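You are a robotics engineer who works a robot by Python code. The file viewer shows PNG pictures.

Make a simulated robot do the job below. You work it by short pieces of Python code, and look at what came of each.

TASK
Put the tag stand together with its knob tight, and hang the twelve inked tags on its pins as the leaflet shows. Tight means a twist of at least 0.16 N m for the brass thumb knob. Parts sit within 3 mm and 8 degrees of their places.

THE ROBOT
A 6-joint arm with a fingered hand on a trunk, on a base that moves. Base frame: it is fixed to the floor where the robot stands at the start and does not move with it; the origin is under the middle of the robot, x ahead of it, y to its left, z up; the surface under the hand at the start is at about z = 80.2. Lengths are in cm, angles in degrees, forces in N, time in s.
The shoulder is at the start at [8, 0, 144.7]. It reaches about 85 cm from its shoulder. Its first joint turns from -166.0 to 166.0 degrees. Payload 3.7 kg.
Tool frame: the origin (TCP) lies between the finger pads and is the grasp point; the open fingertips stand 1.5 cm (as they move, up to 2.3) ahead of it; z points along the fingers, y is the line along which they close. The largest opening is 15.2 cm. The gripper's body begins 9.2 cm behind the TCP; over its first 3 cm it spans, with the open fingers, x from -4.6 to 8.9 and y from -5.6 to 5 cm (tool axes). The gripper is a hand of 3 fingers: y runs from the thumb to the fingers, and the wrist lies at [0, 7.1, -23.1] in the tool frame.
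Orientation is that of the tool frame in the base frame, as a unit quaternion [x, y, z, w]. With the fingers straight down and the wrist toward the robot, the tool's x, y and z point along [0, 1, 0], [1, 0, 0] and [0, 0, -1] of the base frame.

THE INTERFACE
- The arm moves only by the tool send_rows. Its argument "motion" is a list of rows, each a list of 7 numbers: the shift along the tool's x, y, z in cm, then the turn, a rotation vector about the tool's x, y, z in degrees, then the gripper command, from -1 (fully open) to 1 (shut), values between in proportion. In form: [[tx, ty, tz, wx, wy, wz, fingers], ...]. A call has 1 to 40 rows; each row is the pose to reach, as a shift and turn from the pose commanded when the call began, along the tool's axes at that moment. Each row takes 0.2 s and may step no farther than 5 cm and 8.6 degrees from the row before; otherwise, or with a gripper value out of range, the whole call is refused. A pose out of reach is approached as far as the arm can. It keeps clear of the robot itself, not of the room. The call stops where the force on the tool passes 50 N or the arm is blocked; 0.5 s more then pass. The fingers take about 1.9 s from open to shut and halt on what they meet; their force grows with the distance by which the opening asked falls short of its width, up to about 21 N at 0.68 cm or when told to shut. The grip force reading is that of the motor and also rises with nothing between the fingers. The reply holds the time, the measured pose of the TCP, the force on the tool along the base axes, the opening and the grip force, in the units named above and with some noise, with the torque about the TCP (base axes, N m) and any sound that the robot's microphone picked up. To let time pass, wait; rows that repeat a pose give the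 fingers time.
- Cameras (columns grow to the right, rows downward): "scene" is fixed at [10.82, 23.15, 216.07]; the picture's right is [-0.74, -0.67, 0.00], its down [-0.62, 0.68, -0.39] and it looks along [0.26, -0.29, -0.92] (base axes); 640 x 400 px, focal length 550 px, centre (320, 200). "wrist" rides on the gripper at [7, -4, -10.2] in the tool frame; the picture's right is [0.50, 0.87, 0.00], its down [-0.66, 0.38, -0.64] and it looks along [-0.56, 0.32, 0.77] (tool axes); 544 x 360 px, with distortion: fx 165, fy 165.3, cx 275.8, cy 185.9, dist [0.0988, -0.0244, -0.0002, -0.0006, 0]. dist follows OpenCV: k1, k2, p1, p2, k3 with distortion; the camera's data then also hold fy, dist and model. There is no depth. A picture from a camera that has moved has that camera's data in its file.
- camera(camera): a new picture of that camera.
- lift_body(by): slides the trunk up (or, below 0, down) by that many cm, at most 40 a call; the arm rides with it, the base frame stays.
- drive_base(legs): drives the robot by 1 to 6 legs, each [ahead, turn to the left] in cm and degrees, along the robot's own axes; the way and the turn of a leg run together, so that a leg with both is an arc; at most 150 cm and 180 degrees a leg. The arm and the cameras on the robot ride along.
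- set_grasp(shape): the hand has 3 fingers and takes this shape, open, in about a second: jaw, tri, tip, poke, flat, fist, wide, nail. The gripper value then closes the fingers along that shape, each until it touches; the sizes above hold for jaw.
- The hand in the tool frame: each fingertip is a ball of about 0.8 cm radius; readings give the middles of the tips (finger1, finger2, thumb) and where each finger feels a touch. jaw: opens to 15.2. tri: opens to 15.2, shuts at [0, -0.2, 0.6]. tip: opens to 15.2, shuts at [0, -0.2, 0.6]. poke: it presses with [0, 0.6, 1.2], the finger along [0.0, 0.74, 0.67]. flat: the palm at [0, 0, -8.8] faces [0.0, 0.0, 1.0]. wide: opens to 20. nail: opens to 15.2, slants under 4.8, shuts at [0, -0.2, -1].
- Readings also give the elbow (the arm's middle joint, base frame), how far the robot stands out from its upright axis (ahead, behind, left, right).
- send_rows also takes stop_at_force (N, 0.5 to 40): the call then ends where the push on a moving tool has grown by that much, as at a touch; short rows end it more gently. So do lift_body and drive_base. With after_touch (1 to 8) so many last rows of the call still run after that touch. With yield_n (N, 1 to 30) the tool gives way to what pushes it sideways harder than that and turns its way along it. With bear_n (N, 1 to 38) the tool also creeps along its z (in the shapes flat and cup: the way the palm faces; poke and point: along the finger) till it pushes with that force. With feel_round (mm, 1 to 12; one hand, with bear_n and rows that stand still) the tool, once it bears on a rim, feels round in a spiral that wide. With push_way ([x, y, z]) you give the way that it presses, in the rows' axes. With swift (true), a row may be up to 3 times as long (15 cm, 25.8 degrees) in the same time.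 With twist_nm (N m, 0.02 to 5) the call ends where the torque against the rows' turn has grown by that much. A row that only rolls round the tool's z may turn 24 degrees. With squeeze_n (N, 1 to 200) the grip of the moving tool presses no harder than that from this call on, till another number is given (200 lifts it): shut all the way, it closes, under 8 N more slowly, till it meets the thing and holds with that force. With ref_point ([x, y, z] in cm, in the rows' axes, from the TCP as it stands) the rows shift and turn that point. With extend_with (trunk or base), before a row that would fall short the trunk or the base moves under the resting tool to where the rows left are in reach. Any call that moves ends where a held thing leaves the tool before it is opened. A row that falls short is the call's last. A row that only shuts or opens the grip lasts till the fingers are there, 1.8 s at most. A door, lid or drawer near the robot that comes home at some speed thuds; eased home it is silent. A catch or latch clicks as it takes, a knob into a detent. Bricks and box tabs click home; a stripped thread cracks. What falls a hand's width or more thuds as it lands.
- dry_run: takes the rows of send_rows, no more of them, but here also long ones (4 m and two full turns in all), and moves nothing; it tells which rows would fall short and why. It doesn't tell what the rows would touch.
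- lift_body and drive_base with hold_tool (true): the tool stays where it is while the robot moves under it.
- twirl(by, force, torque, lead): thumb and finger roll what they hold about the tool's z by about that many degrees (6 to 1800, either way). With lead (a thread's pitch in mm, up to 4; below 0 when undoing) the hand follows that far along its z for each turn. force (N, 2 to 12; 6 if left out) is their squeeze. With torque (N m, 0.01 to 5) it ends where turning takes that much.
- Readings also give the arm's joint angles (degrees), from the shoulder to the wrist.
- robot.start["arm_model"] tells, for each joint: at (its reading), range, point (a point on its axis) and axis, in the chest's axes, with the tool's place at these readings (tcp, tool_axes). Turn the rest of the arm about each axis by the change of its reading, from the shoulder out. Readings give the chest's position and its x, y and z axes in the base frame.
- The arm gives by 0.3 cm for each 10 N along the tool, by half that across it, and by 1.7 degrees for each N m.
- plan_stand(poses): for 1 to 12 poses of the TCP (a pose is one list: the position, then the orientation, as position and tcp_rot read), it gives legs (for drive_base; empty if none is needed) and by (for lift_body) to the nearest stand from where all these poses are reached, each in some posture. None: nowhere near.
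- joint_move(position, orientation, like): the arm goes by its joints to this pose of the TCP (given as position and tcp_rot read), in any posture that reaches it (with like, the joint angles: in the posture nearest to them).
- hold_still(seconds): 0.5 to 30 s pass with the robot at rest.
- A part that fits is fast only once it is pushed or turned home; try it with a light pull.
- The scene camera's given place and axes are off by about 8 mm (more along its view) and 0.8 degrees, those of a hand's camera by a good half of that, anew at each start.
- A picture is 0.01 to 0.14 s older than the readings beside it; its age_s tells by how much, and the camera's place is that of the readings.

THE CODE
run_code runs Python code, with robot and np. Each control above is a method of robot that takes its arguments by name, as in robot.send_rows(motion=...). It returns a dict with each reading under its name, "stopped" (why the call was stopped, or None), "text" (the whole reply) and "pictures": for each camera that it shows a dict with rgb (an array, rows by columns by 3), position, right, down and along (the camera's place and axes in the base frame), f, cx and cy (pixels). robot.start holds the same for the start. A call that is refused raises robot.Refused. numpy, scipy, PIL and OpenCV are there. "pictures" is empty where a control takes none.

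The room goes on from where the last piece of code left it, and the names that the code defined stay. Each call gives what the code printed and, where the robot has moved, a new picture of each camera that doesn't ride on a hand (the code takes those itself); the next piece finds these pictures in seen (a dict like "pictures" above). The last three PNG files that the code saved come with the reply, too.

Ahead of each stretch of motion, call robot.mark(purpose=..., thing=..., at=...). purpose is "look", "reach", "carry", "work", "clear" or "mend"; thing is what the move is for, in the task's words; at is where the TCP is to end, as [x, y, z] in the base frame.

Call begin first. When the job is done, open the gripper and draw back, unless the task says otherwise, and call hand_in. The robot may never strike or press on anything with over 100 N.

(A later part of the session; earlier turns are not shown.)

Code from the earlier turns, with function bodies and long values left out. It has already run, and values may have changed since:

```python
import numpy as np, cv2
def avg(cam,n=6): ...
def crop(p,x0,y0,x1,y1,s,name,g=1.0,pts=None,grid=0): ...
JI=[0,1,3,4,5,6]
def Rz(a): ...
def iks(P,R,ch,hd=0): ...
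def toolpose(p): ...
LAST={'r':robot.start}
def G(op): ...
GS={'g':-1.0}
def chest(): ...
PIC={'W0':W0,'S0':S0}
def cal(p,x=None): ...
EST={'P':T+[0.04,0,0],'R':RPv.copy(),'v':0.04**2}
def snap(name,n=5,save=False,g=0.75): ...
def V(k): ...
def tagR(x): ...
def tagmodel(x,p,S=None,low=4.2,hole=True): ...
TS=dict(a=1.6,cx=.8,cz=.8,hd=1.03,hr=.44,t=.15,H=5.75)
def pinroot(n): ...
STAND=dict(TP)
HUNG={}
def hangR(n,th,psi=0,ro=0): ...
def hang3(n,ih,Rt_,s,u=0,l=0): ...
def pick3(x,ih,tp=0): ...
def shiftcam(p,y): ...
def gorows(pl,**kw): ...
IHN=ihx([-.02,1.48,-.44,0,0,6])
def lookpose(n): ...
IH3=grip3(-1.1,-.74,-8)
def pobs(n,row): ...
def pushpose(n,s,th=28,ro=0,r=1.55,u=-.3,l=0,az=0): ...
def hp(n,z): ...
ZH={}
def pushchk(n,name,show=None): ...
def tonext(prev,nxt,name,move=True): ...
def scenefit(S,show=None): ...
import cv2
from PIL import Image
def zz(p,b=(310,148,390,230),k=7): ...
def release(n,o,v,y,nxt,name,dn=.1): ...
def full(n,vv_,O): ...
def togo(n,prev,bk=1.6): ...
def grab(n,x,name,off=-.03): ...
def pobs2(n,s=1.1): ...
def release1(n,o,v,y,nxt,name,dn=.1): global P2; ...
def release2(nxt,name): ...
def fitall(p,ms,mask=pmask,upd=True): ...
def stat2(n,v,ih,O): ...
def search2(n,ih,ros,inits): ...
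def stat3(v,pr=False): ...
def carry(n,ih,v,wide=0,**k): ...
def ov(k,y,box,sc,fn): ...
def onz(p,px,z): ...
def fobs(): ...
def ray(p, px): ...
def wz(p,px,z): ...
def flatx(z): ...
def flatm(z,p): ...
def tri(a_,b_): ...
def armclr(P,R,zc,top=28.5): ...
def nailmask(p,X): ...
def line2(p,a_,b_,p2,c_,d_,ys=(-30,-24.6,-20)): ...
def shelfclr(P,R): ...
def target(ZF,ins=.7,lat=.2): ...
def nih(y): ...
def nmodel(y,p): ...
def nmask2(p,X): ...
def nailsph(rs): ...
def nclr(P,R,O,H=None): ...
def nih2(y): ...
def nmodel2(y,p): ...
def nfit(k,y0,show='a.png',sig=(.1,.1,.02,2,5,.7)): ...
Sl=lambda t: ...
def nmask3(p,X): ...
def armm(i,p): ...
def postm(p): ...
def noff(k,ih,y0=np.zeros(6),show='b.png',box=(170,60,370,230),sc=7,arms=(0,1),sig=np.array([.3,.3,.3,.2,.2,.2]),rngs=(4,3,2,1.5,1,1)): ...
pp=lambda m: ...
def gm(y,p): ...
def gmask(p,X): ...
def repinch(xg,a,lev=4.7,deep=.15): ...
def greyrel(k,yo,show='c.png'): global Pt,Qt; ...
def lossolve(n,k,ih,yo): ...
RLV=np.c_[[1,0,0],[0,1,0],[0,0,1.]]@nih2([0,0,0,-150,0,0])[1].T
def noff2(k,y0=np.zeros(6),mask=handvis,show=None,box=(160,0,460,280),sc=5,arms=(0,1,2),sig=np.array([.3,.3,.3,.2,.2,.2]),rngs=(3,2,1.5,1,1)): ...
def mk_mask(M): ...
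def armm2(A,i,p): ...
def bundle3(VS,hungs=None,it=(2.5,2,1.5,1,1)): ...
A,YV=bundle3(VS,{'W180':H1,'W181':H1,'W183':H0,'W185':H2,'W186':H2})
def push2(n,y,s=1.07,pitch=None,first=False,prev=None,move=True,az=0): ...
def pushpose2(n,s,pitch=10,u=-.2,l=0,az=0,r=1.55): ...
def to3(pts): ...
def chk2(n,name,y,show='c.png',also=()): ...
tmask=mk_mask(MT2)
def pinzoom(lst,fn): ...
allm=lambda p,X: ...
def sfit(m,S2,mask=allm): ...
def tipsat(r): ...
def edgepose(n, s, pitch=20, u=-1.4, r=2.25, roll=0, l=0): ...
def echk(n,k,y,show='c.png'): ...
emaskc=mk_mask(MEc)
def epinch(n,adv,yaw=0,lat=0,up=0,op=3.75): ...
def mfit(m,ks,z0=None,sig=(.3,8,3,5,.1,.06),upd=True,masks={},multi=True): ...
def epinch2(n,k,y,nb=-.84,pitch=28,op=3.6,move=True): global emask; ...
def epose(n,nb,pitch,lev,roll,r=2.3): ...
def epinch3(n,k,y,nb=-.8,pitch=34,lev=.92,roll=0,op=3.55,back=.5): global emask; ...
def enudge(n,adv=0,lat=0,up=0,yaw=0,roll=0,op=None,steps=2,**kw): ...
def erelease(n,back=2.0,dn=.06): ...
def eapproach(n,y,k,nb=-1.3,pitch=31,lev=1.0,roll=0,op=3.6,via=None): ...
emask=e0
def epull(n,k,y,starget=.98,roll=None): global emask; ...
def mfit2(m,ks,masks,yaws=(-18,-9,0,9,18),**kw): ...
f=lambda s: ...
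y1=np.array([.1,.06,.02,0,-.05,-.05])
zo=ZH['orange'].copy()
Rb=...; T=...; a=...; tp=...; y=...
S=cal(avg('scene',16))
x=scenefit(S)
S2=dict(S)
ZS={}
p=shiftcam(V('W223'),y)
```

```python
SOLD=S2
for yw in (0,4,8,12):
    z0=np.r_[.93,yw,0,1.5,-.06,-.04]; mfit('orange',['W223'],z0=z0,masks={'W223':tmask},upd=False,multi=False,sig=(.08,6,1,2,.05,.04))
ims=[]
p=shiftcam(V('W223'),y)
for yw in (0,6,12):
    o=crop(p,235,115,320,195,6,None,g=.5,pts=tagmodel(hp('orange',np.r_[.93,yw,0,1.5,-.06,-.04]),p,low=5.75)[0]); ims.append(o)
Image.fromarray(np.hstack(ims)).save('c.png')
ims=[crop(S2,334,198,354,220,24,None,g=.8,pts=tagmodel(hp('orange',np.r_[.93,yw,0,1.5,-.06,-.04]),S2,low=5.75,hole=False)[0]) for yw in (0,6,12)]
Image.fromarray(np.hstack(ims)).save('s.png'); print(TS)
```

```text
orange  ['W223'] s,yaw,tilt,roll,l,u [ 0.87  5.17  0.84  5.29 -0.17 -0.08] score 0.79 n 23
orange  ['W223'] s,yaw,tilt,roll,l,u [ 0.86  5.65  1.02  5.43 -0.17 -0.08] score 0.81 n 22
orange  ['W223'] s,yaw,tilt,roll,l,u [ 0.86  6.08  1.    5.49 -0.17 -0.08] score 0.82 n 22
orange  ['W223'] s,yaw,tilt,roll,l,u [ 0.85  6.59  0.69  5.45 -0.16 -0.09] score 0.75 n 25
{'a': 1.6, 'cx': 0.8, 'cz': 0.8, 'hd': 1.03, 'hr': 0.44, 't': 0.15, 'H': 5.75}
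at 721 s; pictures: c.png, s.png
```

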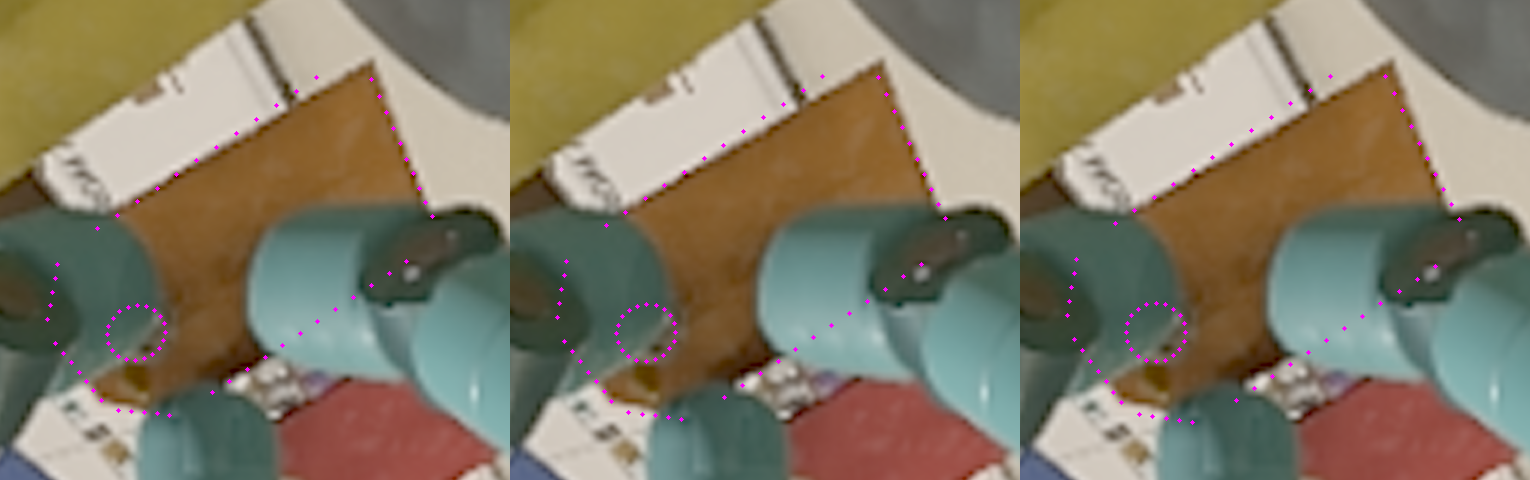

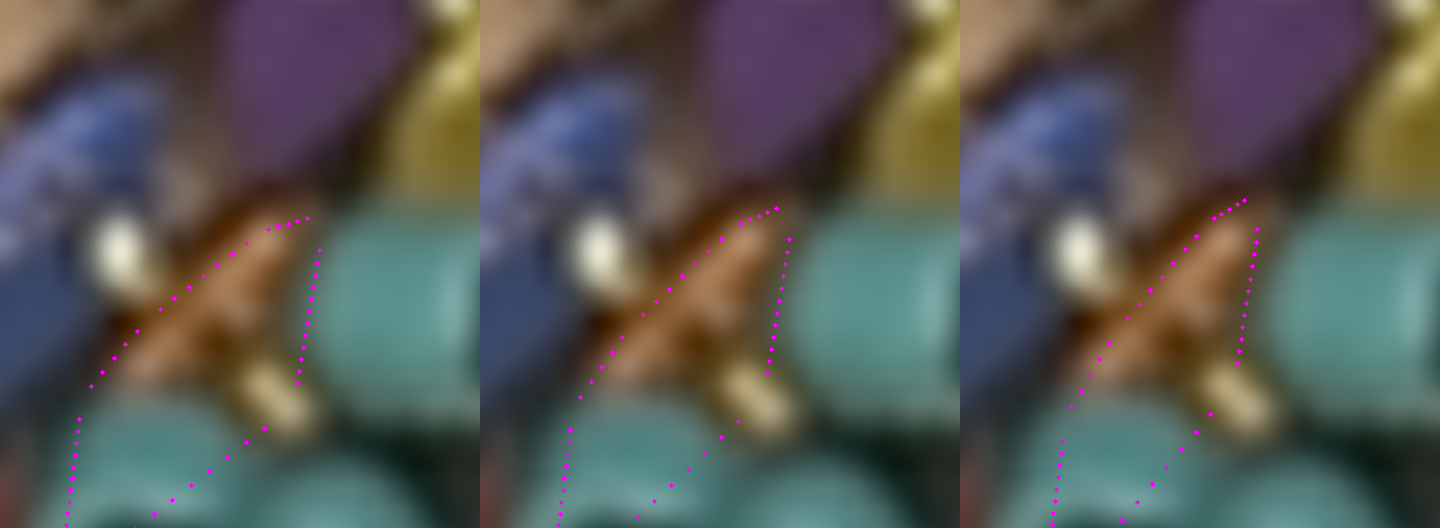

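```python
TIPS=np.array(LAST['r']['fingertips']); robot.mark(purpose='mend',thing='orange tag',at=[float(t) for t in EST['P']+Rb[:,0]*.11])
enudge('orange',adv=.11,steps=2)
snap('W224',6); T=np.array(LAST['r']['fingertips']); YV['W224']=noff2('W224',y,mask=tmask,sig=np.array([.12,.12,.1,.15,.15,.15]),rngs=(2,1.5,1,1)); y=YV['W224']
a,Rb=pinroot('orange'); tp=T@EST['R'].T+EST['P']+y[:3]; print(' tips s,l,u',np.round(((tp-a)@Rb)*[-1,1,1]-[.875,0,0],2).tolist())
mfit('orange',['W224'],z0=np.r_[.86,2,0,5,-.17,-.04],masks={'W224':tmask},multi=False,sig=(.08,6,1,2,.05,.04))
for m in ('teal','yellow'): ZH[m]=ZS[m].copy(); HUNG[m]=hp(m,ZH[m])
S=cal(avg('scene',16)); S2=dict(S); S2['position']=S['position']-np.array([x[0],x[1],0])
for m in ['red','orange','yellow','green','teal']: ZS[m]=sfit(m,S2)
Image.fromarray(np.hstack([crop(s_,348,165,392,209,16,None,g=.8) for s_ in (SOLD,S2)])).save('s.png')
```

```text
stopped None | P [ 38.02 -17.63  88.96] inn [-0.03 -0.04 -0.06] [ 0.08 -0.06 -0.01] F [-1.2, 0.6, -1.5] M [0.0, 0.01, -0.02] op 1.48 gf 0.1 q [108, 16, 126, 28, -53, -142] chest [-3.69, 14.21, 107.05]
   fingertips: [[1.42, 0.78, 0.65], [-1.42, 0.78, 0.6], [0.02, -1.61, 0.6]]
W224 true-EST [ 0.07  0.06 -0.02 -0.17 -0.04 -0.03] n 117 med 0.46 sd [0.03 0.01 0.01]
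 tips s,l,u [[1.96, -0.02, -2.57], [1.17, 1.4, -0.24], [1.17, -1.39, -0.29]]
orange  ['W224'] s,yaw,tilt,roll,l,u [ 0.9   0.18  0.93  5.68 -0.18 -0.06] score 0.82 n 24
red fit [ 1.028  3.143  0.144  4.406 -0.18  -0.047] n [49] med 0.18 inl 0.73
orange fit [ 0.828 -2.259 -0.483  6.122 -0.193 -0.051] n [46] med 0.19 inl 0.93
yellow fit [ 0.719 -0.896  0.843  1.74  -0.048 -0.051] n [42] med 0.19 inl 0.76
green fit [ 0.958  1.673  0.317 -5.716  0.205 -0.05 ] n [50] med 0.07 inl 0.88
teal fit [ 0.574 -2.376 -0.273  2.599 -0.06  -0.055] n [36] med 0.21 inl 0.81
at 722 s; pictures: scene, s.png
```

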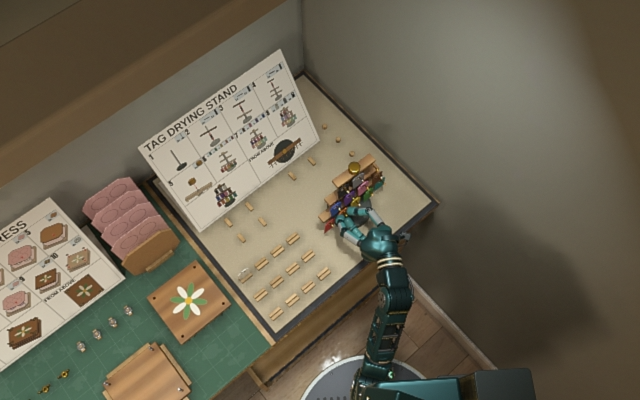

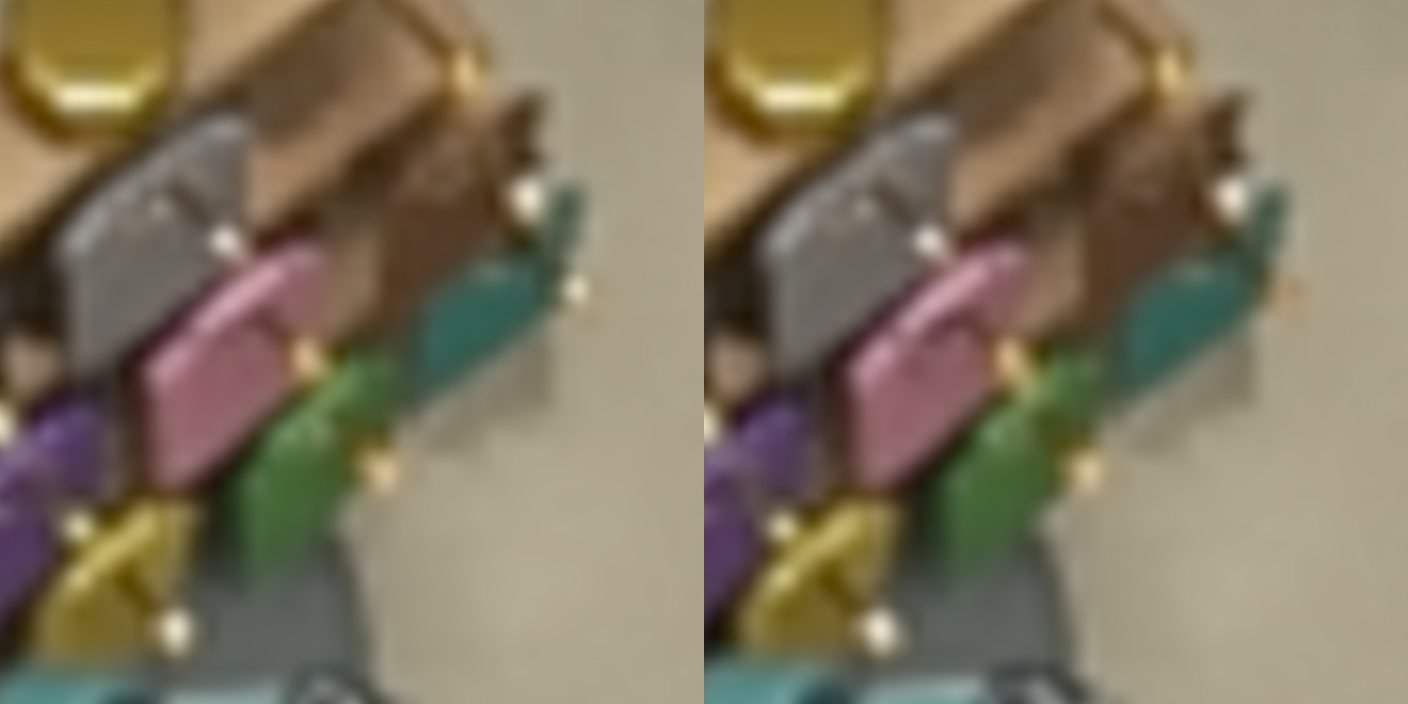

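```python
c,h=chest(); n='white'
Pl,Rp=lookpose(n); Pk,_=pick3(STAND[n],IH3,1)
Ph,Rh=hang3(n,IHN,hangR(n,29,24,30),1.5); Pu,Ru=pushpose2(n,1.2,10); Pu2,Ru2=pushpose2(n,1.2,-10);Pu3,Ru3=pushpose2(n,1.2,-25); Pv,Rv=pushpose(n,1.2,30,1)
print(np.round(Pl,1),np.round(Ph,1),np.round(Rh[:,2],2),np.round(Rp[:,2],2),np.round(Ru[:,2],2),np.round(Rv[:,2],2))
for zc in (107,112,118,124,130,136,142):
    print(zc)
    for nm,(P,R) in dict(look=(Pl,Rp),pick=(Pk,Rp),hang=(Ph,Rh),flat10=(Pu,Ru),flatm10=(Pu2,Ru2),flatm25=(Pu3,Ru3),push30=(Pv,Rv)).items():
        print('  ',nm,[np.round(q[JI]).astype(int).tolist() for q in iks(P,R,np.r_[c[:2],zc],h)],(armclr(P,R,zc) or [0,0,0])[1:])
print(RLV)
```

```text
[48.6  8.3 88.7] [ 37.5 -27.3 105.5] [ 0.52 -0.48 -0.71] [-0.   -0.14 -0.99] [ 0.97 -0.18 -0.17] [ 0.49 -0.11 -0.87]
107
   look [] [0, 0]
   pick [] [0, 0]
   hang [[96, 60, 112, -19, -94, -147]] ([21.7, -4.4, 92.8], 64.4)
   flat10 [[115, 37, 118, 30, -57, -132]] ([10.0, -2.0, 81.8], 53.3)
   flatm10 [[113, 27, 112, 39, -26, -135], [113, 27, 112, -141, 26, 45]] ([9.0, 2.6, 78.2], 49.7)
   flatm25 [[109, 24, 103, 102, -6, 167], [109, 24, 103, -78, 6, -13]] ([9.4, 4.5, 77.2], 48.7)
   push30 [[105, 68, 98, 8, -106, -153]] ([18.6, -8.6, 97.5], 69.2)
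112
   look [] [0, 0]
   pick [] [0, 0]
   hang [[96, 52, 115, -19, -89, -146]] ([20.2, -2.6, 93.6], 65.1)
   flat10 [[115, 30, 116, 33, -49, -138], [115, 30, 116, -147, 49, 42]] ([8.9, 1.0, 84.2], 55.7)
   flatm10 [[113, 22, 108, 55, -20, -152], [113, 22, 108, -125, 20, 28]] ([8.0, 5.0, 81.7], 53.2)
   flatm25 [[109, 20, 97, 150, -13, 119], [109, 20, 97, -30, 13, -61]] ([8.6, 6.2, 81.2], 52.7)
   push30 [[105, 60, 102, 8, -103, -153]] ([17.8, -7.3, 98.2], 69.8)
118
   look [] [0, 0]
   pick [] [0, 0]
   hang [[96, 42, 116, -19, -82, -143]] ([18.1, -0.0, 95.2], 66.7)
   flat10 [[115, 23, 111, 40, -40, -147], [115, 23, 111, -140, 40, 33]] ([7.7, 4.2, 88.0], 59.5)
   flatm10 [[113, 18, 100, 90, -16, 171], [113, 18, 100, -90, 16, -9]] ([7.1, 7.2, 86.5], 58.0)
   flatm25 [[109, 18, 87, -16, 24, -76]] [0, 0]
   push30 [[105, 52, 105, 7, -97, -154]] ([16.5, -5.1, 99.5], 71.0)
124
   look [[46, 38, 85, -55, -115, -112]] ([25.7, 19.2, 99.3], 70.8)
   pick [[47, 36, 83, -53, -113, -109]] ([25.1, 19.0, 98.6], 70.2)
   hang [[96, 34, 115, -20, -72, -140]] ([15.8, 2.8, 97.6], 69.1)
   flat10 [[115, 18, 105, 51, -32, -162], [115, 18, 105, -129, 32, 18]] ([6.7, 6.8, 92.6], 64.1)
   flatm10 [[113, 15, 91, 126, -20, 133], [113, 15, 91, -54, 20, -47]] ([6.6, 8.5, 92.0], 63.5)
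   flatm25 [[109, 18, 74, -11, 36, -82]] [0, 0]
   push30 [[105, 43, 106, 7, -89, -155]] ([15.0, -2.6, 101.6], 73.1)
130
   look [[46, 34, 78, -51, -108, -103]] ([24.1, 19.2, 103.8], 75.3)
   pick [[47, 33, 76, -50, -106, -100]] ([23.6, 19.0, 103.4], 74.9)
   hang [[96, 27, 111, -21, -62, -136]] ([13.6, 5.5, 101.1], 72.6)
   flat10 [[115, 15, 96, -109, 26, -4]] [0, 0]
   flatm10 [[113, 15, 78, 146, -30, 112], [113, 15, 78, -34, 30, -68]] ([6.5, 8.6, 97.9], 67.7)
   flatm25 [[109, 21, 57, -8, 51, -86]] [0, 0]
   push30 [[105, 36, 104, 7, -80, -156]] ([13.5, 0.1, 104.5], 76.0)
136
   look [[46, 32, 68, -49, -101, -93]] ([23.2, 19.2, 109.1], 80.6)
   pick [[47, 32, 64, -48, -98, -91]] ([23.1, 19.0, 109.0], 80.5)
   hang [[96, 21, 106, -24, -52, -131], [96, 21, 106, 156, 52, 49]] ([11.7, 7.9, 105.4], 76.9)
   flat10 [[115, 13, 85, 98, -25, 147], [115, 13, 85, -82, 25, -33]] ([5.9, 9.2, 103.6], 75.1)
   flatm10 [[113, 17, 61, 156, -42, 100], [113, 17, 61, -24, 42, -80]] ([7.1, 7.3, 104.5], 67.8)
   flatm25 [] [0, 0]
   push30 [[105, 30, 100, 8, -70, -158]] ([12.1, 2.5, 108.2], 79.7)
142
   look [[46, 33, 54, -48, -92, -83]] ([23.6, 19.2, 115.4], 85.5)
   pick [[47, 34, 47, -48, -88, -79]] ([24.2, 19.0, 115.9], 84.2)
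   hang [[96, 17, 98, -29, -41, -124], [96, 17, 98, 151, 41, 56]] ([10.4, 9.5, 110.4], 81.9)
   flat10 [[115, 15, 70, 123, -29, 118], [115, 15, 70, -57, 29, -62]] ([6.1, 8.6, 109.9], 75.8)
   flatm10 [[113, 27, 29, 162, -63, 90]] ([9.1, 2.5, 113.3], 67.8)
   flatm25 [] [0, 0]
   push30 [[105, 25, 93, 9, -59, -159]] ([10.9, 4.4, 112.7], 84.2)
[[ 0.         0.         1.       ]
 [-0.5        0.8660254  0.       ]
 [-0.8660254 -0.5        0.       ]]
at 722 s; pictures: none, as the robot has not moved
```

```python
for k in ['W%d'%i for i in range(205,220)]:
    if k in PIC: print(k,np.round(PIC[k]['tips'],2).tolist())
ims=[]
for k in ['W215','W216','W217','W218']:
    o=crop(V(k),215,115,325,215,7,None,g=.55); cv2.putText(o,k,(4,16),0,.6,(0,255,255),1); ims.append(o)
Image.fromarray(np.vstack([np.hstack(ims[:2]),np.hstack(ims[2:])])).save('c.png')
```

```text
W205 [[2.37, 1.4, 0.62], [-2.41, 1.26, 0.56], [-0.03, -2.76, 0.65]]
W206 [[2.3, 1.28, 0.62], [-2.41, 1.26, 0.56], [-0.03, -2.76, 0.65]]
W207 [[1.67, 0.99, 0.64], [-1.63, 0.92, 0.55], [-0.01, -2.03, 0.58]]
W208 [[1.67, 0.99, 0.64], [-1.75, 0.99, 0.63], [-0.02, -2.12, 0.64]]
W209 [[1.67, 0.99, 0.64], [-1.75, 0.99, 0.63], [-0.02, -2.12, 0.64]]
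W210 [[2.31, 1.3, 0.69], [-2.32, 1.27, 0.66], [-0.01, -2.67, 0.59]]
W211 [[2.31, 1.3, 0.69], [-2.32, 1.27, 0.66], [-0.01, -2.67, 0.59]]
W212 [[1.43, 0.82, 0.56], [-1.66, 1.02, 0.51], [0.04, -2.06, 0.54]]
W213 [[1.43, 0.82, 0.56], [-1.64, 1.05, 0.56], [0.01, -2.11, 0.57]]
W214 [[2.29, 1.32, 0.59], [-2.17, 1.32, 0.64], [-0.05, -2.6, 0.56]]
W215 [[2.29, 1.32, 0.59], [-2.17, 1.32, 0.64], [-0.05, -2.6, 0.56]]
W216 [[2.29, 1.32, 0.59], [-2.17, 1.32, 0.64], [-0.05, -2.6, 0.56]]
W217 [[1.52, 0.89, 0.51], [-1.8, 0.97, 0.59], [0.01, -2.05, 0.61]]
W218 [[1.63, 0.91, 0.48], [-1.77, 1.05, 0.55], [0.01, -2.05, 0.61]]
W219 [[2.32, 1.28, 0.56], [-2.28, 1.3, 0.57], [0.02, -2.61, 0.58]]
at 722 s; pictures: c.png
```

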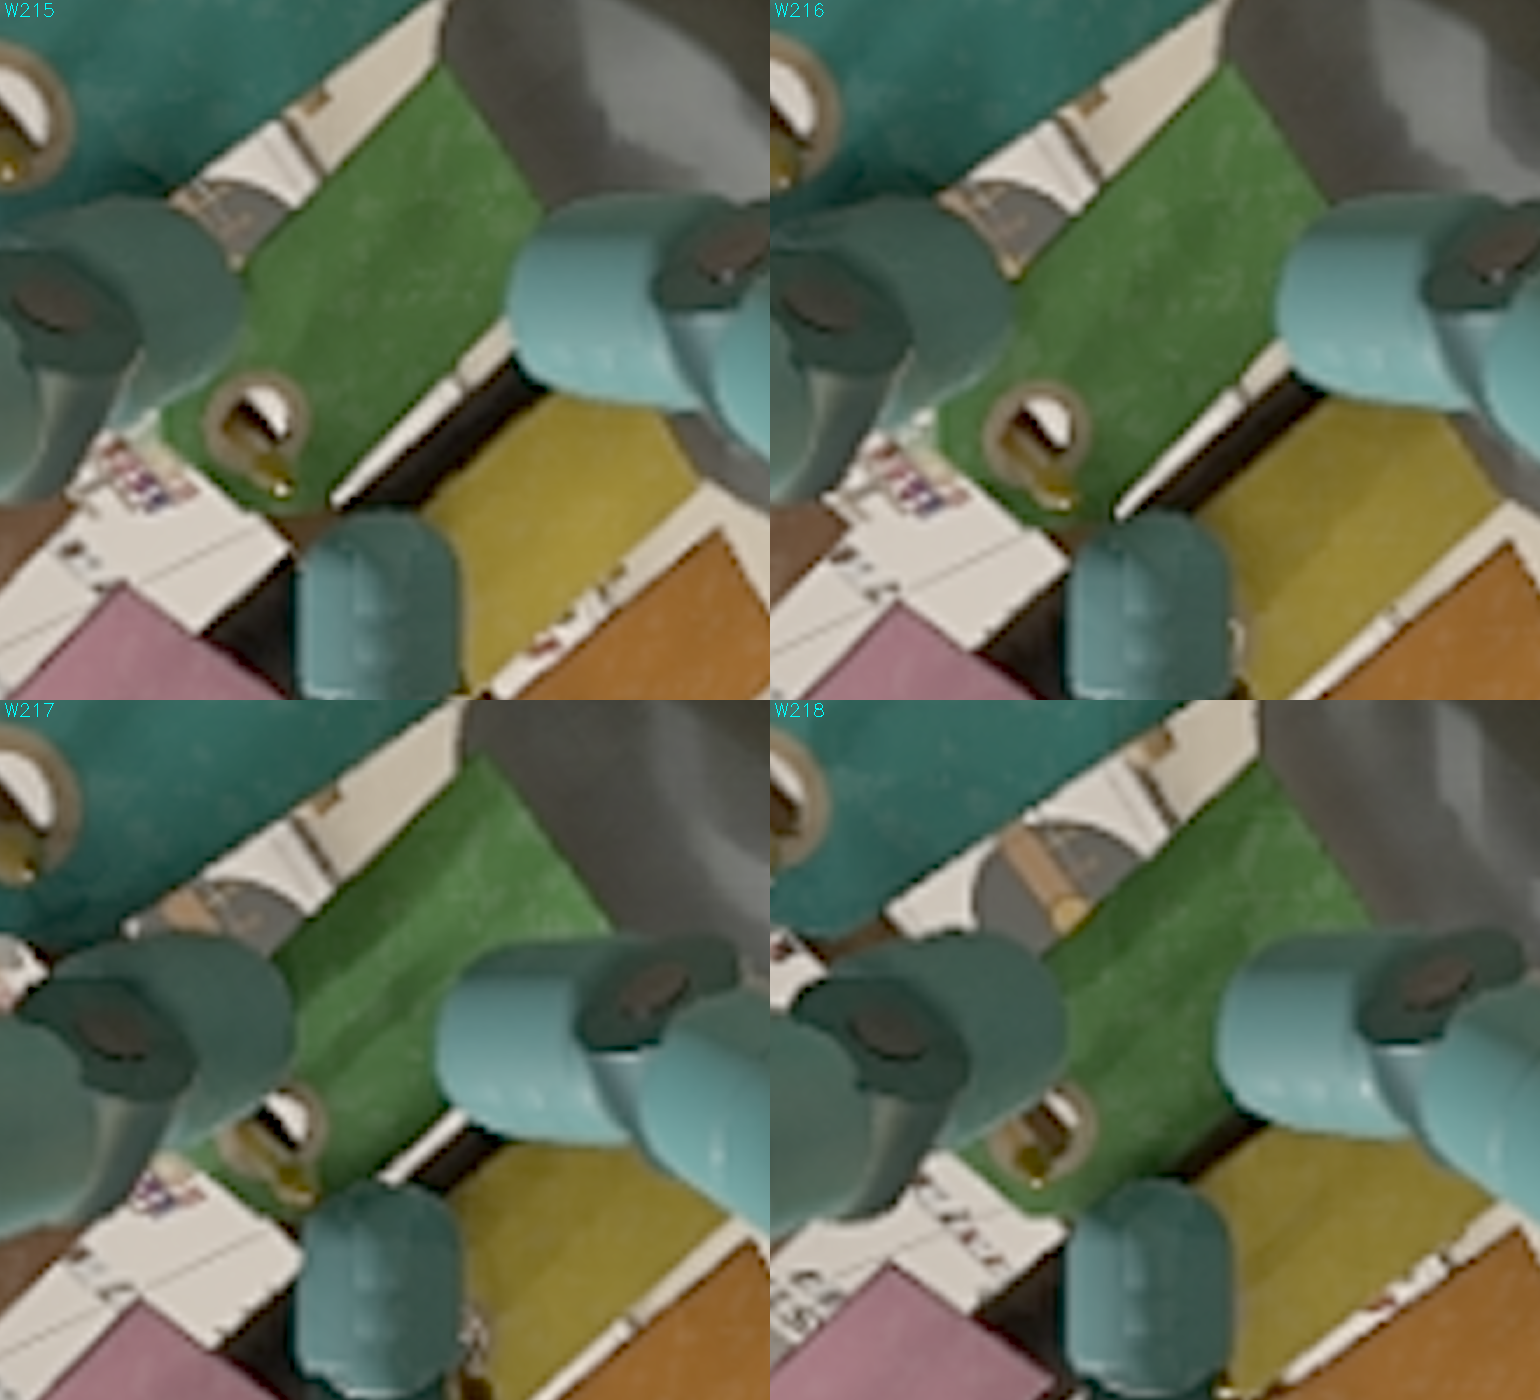

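```python
emask36=emask
emask=lambda p,X:emask36(p,X)&emaskc(p,X)
ZH['yellow']=np.array([.73,-2,0,1.6,-.06,-.04]); ZH['teal']=np.array([.6,-2,0,2.5,-.07,-.04]); ZH['green']=np.array([.98,1.5,0,-5.8,.2,-.04]); ZH['orange']=np.array([.87,0,0,5.7,-.18,-.04])
for m in ('yellow','teal','green','orange'): HUNG[m]=hp(m,ZH[m])
P0,R0=EST['P'].copy(),EST['R'].copy(); Rb=pinroot('orange')[1]
y1=np.array([.06,.05,.01,0,0,0])
y=eapproach('yellow',y1,'W225',nb=-1.35,pitch=31,op=3.2,via=[(P0-Rb[:,0]*1.9,R0,None)])
print(LAST['r']['fingertips'])
```

```text
yellow 9 (0.37, 'green/thumb') (0.37, 'green/thumb')
stopped None | P [ 37.08 -21.91  88.79] inn [-0.02 -0.05  0.11] [-0.07  0.25 -0.11] F [-0.3, 0.8, 0.0] M [-0.01, -0.02, 0.0] op 3.01 gf 0.1 q [110, 26, 121, 22, -66, -144] chest [-3.69, 14.21, 107.05]
   fingertips: [[1.98, 1.13, 0.56], [-1.95, 1.27, 0.62], [0.05, -2.29, 0.65]]
W225 true-EST [ 0.12  0.05  0.06 -0.    0.12 -0.03] n 130 med 0.35 sd [0.02 0.01 0.01]
yellow  ['W225'] s,yaw,tilt,roll,l,u [ 0.66 -1.65  1.27  1.25  0.02  0.06] score 0.68 n 50
 balls on tag (n,left,up) [[-1.37, 1.99, -1.22], [-1.35, -2.09, -1.1]]
[[1.98, 1.13, 0.56], [-1.95, 1.27, 0.62], [0.05, -2.29, 0.65]]
at 724 s; pictures: scene, c.png
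```

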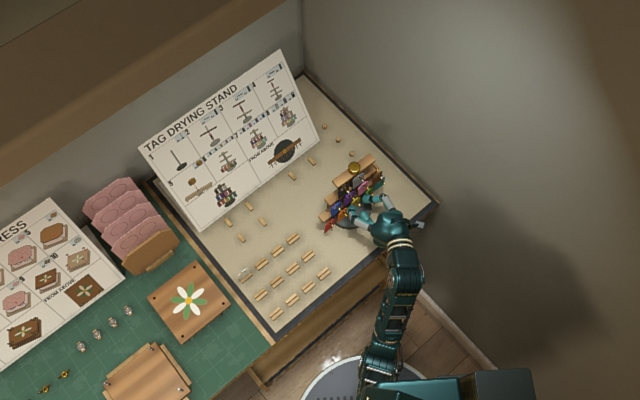

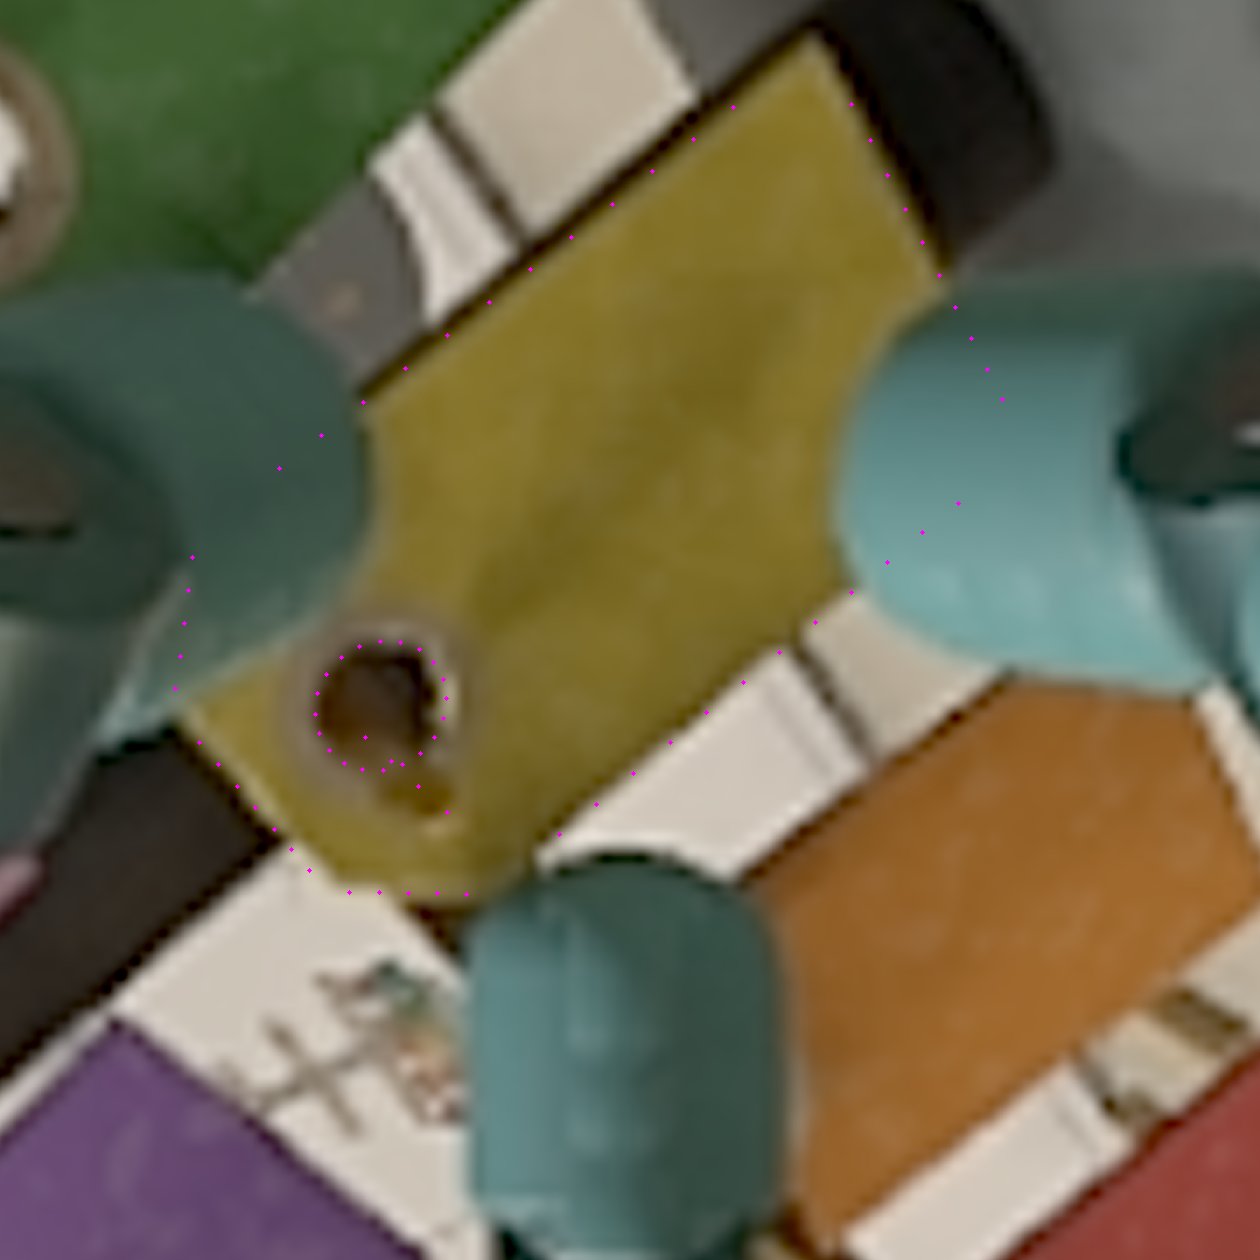

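```python
robot.mark(purpose='mend',thing='yellow tag',at=[float(t) for t in EST['P']+Rb[:,0]*.6])
enudge('yellow',adv=.6,lat=.05,steps=3); snap('W226',6); y=echk('yellow','W226',y)
S=cal(avg('scene',12)); S2=dict(S); S2['position']=S['position']-np.array([x[0],x[1],0])
for m in ['red','orange','yellow','green','teal']: ZS[m]=sfit(m,S2)
crop(S2,318,172,388,236,16,'s.png',g=.8)
```

```text
stopped None | P [ 37.67 -21.99  88.8 ] inn [-0.04 -0.11  0.04] [ 0.01  0.11 -0.  ] F [0.1, 0.1, 0.4] M [-0.01, -0.03, -0.04] op 3.01 gf 0.0 q [109, 26, 120, 21, -66, -144] chest [-3.69, 14.21, 107.05]
   fingertips: [[2.16, 1.13, 0.54], [-1.95, 1.27, 0.62], [0.05, -2.29, 0.65]]
W226 true-EST [ 0.13  0.03  0.05 -0.03  0.12 -0.02] n 135 med 0.31 sd [0.02 0.01 0.01]
yellow  ['W226'] s,yaw,tilt,roll,l,u [ 0.65 -6.35  1.22  1.58 -0.01  0.05] score 0.76 n 51
 balls on tag (n,left,up) [[-0.94, 1.94, -1.21], [-0.58, -2.12, -1.06]]
red fit [ 1.036  2.628  0.071  4.615 -0.158 -0.05 ] n [48] med 0.11 inl 0.9
orange fit [ 0.886  0.383  0.431  5.259 -0.216 -0.048] n [48] med 0.1 inl 0.96
yellow fit [ 0.618 -8.439  0.158  1.795 -0.051 -0.05 ] n [47] med 0.24 inl 0.79
green fit [ 0.869 -3.587  0.216 -6.076  0.2   -0.049] n [36] med 0.25 inl 0.64
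teal fit [ 0.479 -2.715  0.07   2.591 -0.069 -0.053] n [37] med 0.15 inl 0.65
at 725 s; pictures: scene, c.png, s.png
```

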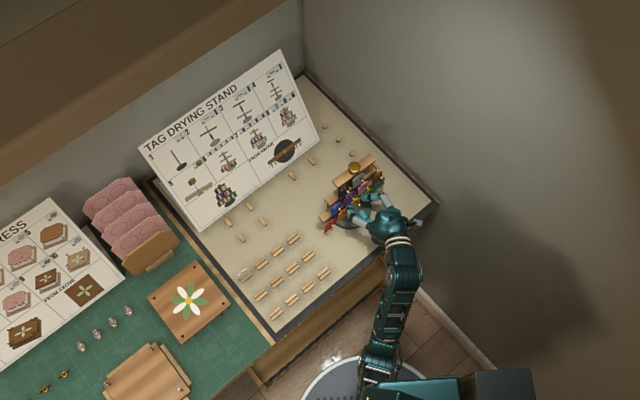

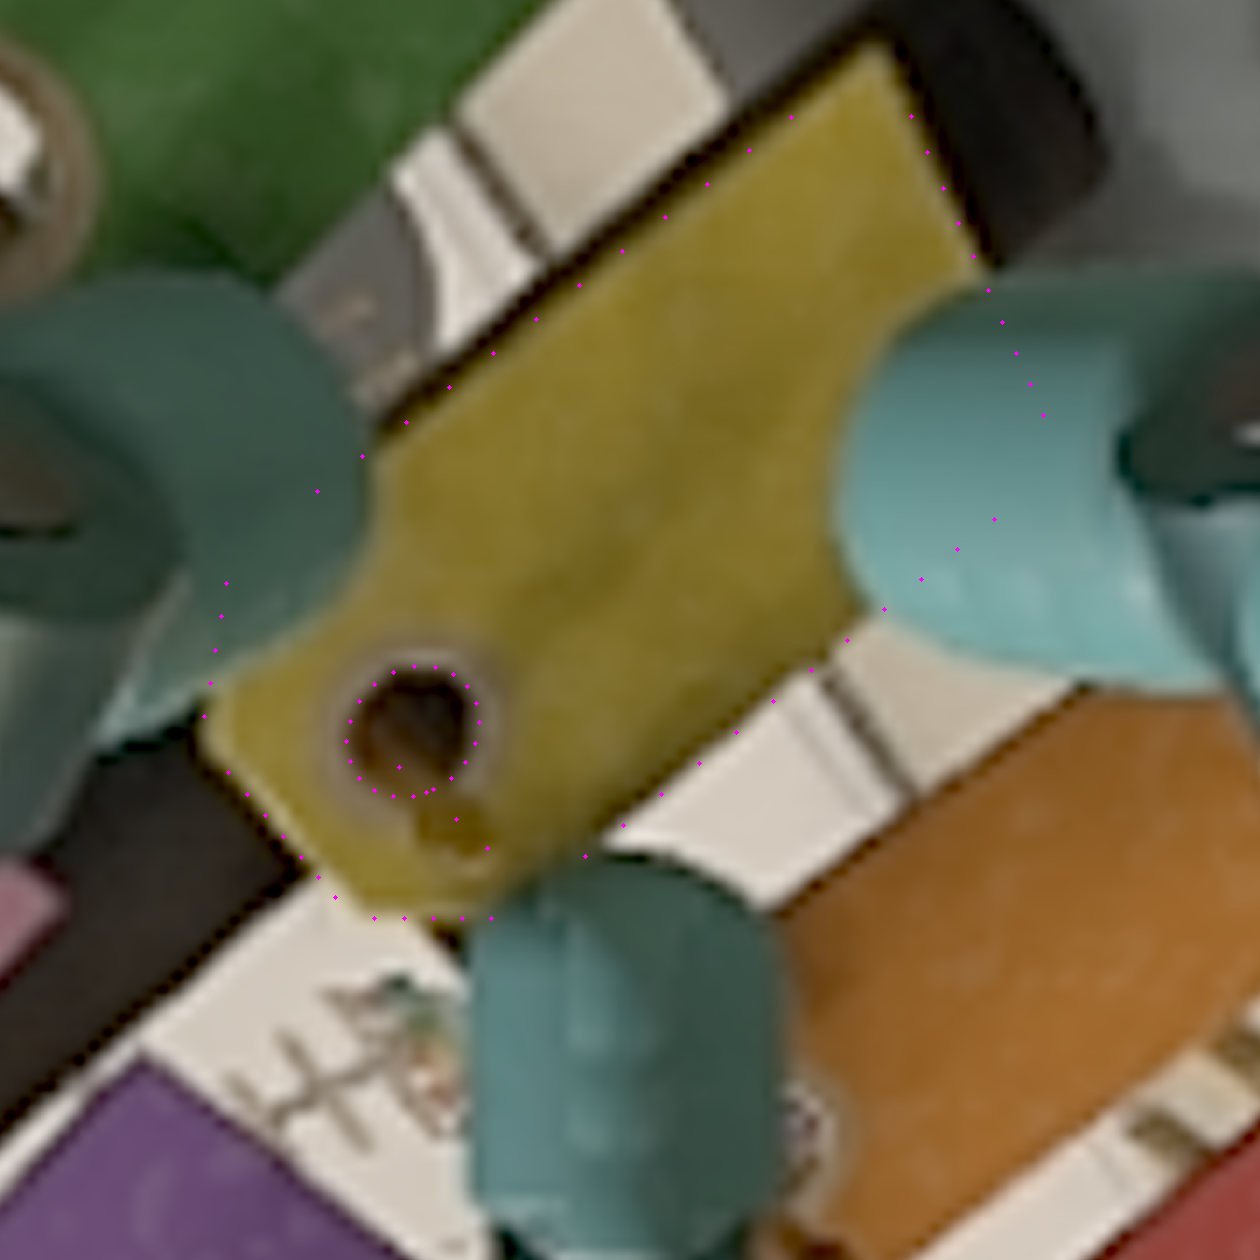

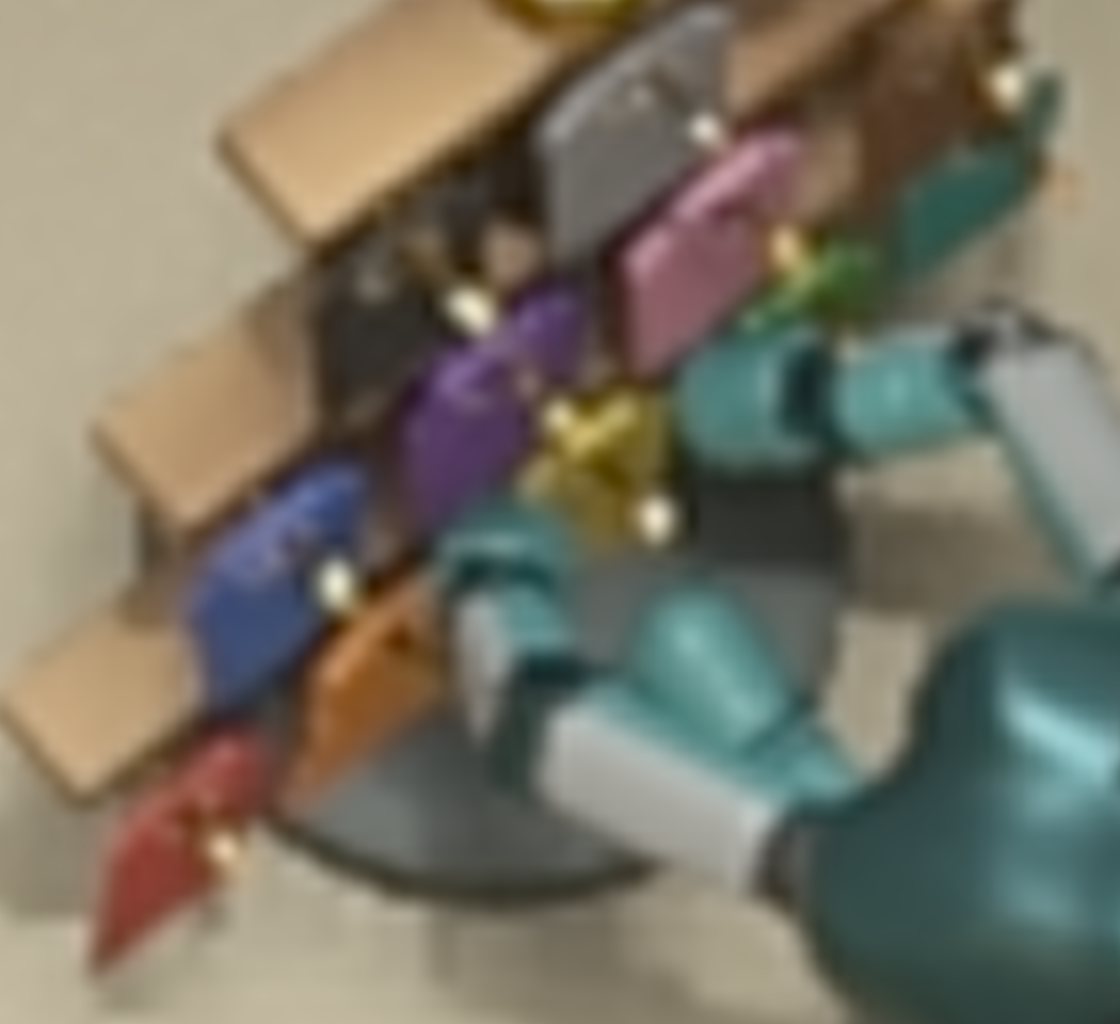

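```python
n='yellow'; Rb=pinroot(n)[1]; P0,R0=EST['P'].copy(),EST['R'].copy(); T_=np.array(LAST['r']['fingertips']); m=(T_[1]+T_[2])/2
R=Rb@Rz(-2.5)@Rb.T@R0; P=P0+R0@m-R@m+Rb@[.04,.06,.05]
robot.mark(purpose='reach',thing='yellow tag',at=[float(t) for t in P])
r=gorows([(P,R,GS['g']),(P,R,GS['g']),(P,R,G(2.4)),(P,R,G(2.4))],squeeze_n=3)
snap('W227',6); e0=emask; emask=emaskc; y=echk(n,'W227',y); emask=e0
```

```text
stopped None | P [ 37.73 -21.9   88.87] inn [ 0.02 -0.05  0.05] [ 0.    0.15 -0.13] F [0.0, -0.3, -0.2] M [-0.05, 0.02, 0.01] op 2.72 gf 2.7 q [107, 25, 122, 17, -66, -141] chest [-3.69, 14.21, 107.05]
   mean force: [0.14, 0.13, -0.08] | fingertips: [[1.49, 0.89, 0.48], [-1.71, 1.02, 0.49], [0.02, -2.12, 0.53]] | touch: [-, [-1.9, 0.67, 1.31], [-0.51, -2.11, 1.44]]
W227 true-EST [ 0.02 -0.04  0.04 -0.01  0.12 -0.  ] n 139 med 0.3 sd [0.02 0.01 0.01]
yellow  ['W227'] s,yaw,tilt,roll,l,u [ 0.64 -8.96  9.47 -0.44 -0.23  0.08] score 0.54 n 50
 balls on tag (n,left,up) [[-1.07, 1.75, -1.29], [-0.74, -1.82, -1.22]]
at 727 s; pictures: scene, c.png
```

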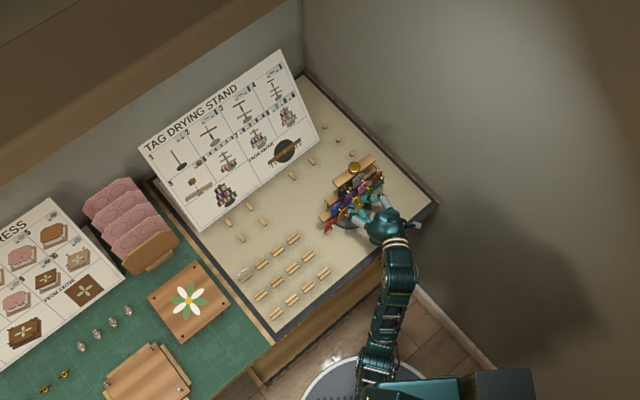

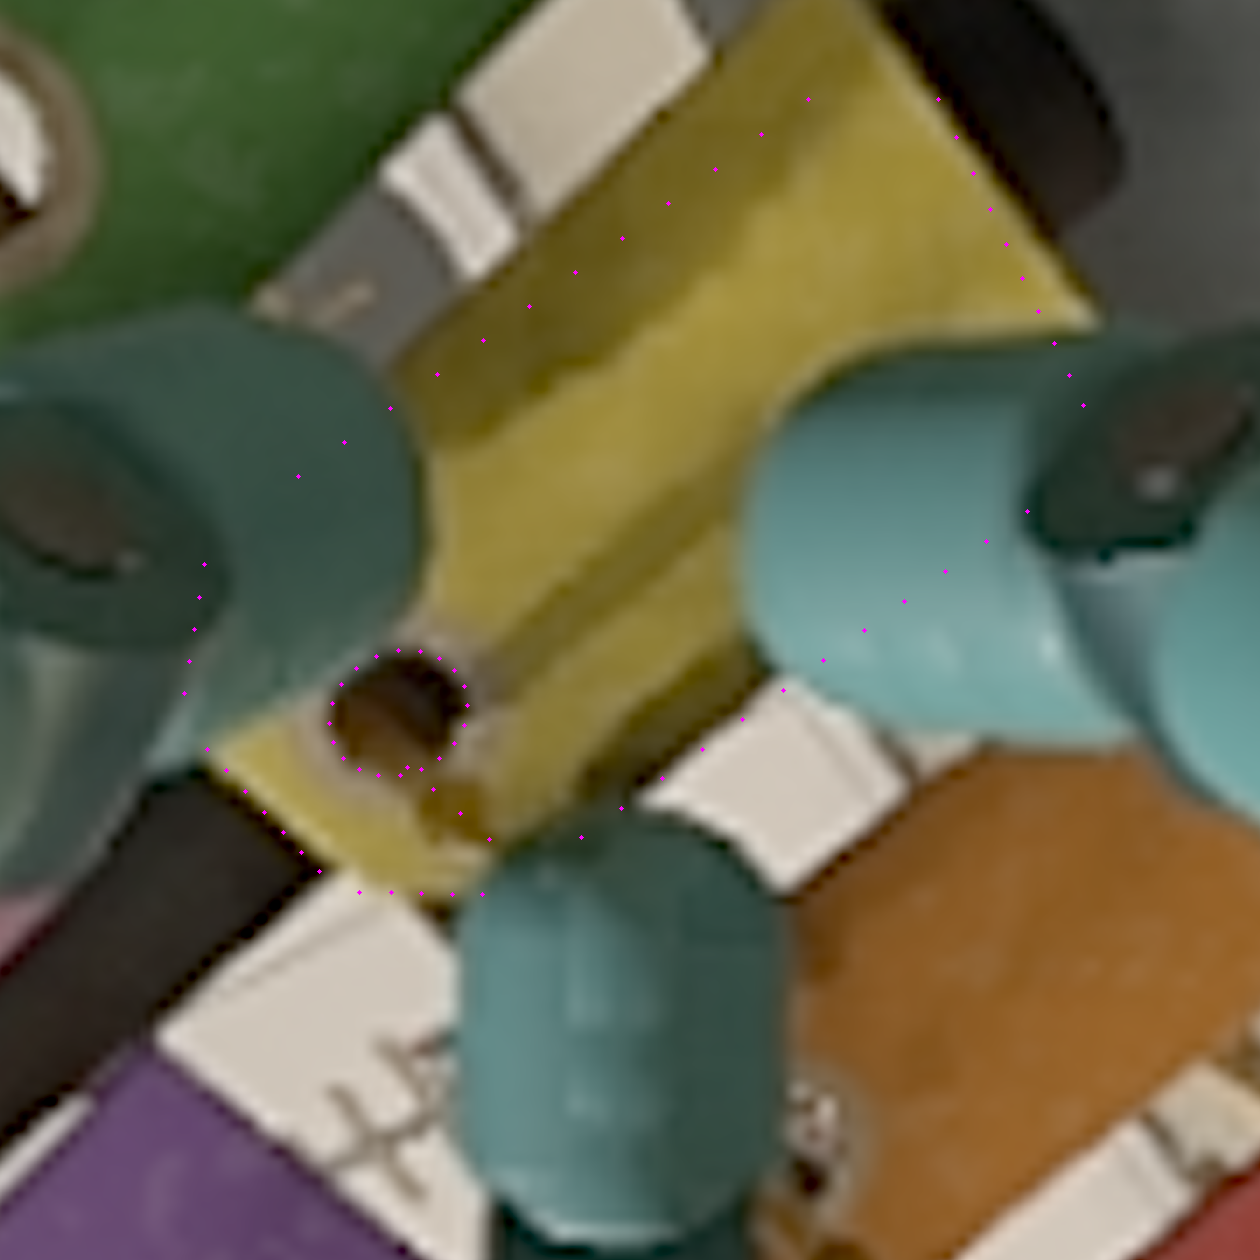

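```python
import io,contextlib
def mfit3(m,k,mask,tilts=(0,8,16,24),yaws=(-8,0),s0=None):
    best=None
    for tl in tilts:
        for yw in yaws:
            for ro in (-4,2):
                z0=ZH[m].copy(); z0[1]=yw; z0[2]=tl; z0[3]=ro; z0[4]=-.035*ro
                if s0 is not None: z0[0]=s0
                b=io.StringIO()
                with contextlib.redirect_stdout(b): z=mfit(m,[k],z0=z0,masks={k:mask},upd=False,multi=False,sig=(.2,8,8,5,.15,.1))
                q=float(b.getvalue().split('score')[1].split()[0])
                if best is None or q>best[0]: best=(q,z,b.getvalue())
    print(best[2],end=''); ZH[m]=best[1]; HUNG[m]=hp(m,ZH[m]); p=shiftcam(V(k),YV[k]); a,Rb=pinroot(m)
    crop(p,225,115,315,215,12,'c.png',g=.6,pts=np.vstack([tagmodel(HUNG[m],p,low=5.75)[0],[a-Rb[:,0]*s for s in(1,1.5,2,2.5)]]))
    P,R=toolpose(V(k)['raw']); x_=HUNG[m]; tp=np.array(LAST['r']['fingertips'])@R.T+P+YV[k][:3]; print(' balls on tag',np.round((tp[1:]-x_[:3])@tagR(x_),2).tolist())
mfit3('yellow','W227',emaskc,s0=.6)
```

```text
yellow  ['W227'] s,yaw,tilt,roll,l,u [ 0.7  -3.39 15.18 -8.52 -0.2   0.06] score 0.72 n 51
 balls on tag [[-0.77, 1.91, -1.05], [-0.78, -1.64, -1.54]]
at 727 s; pictures: c.png
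```

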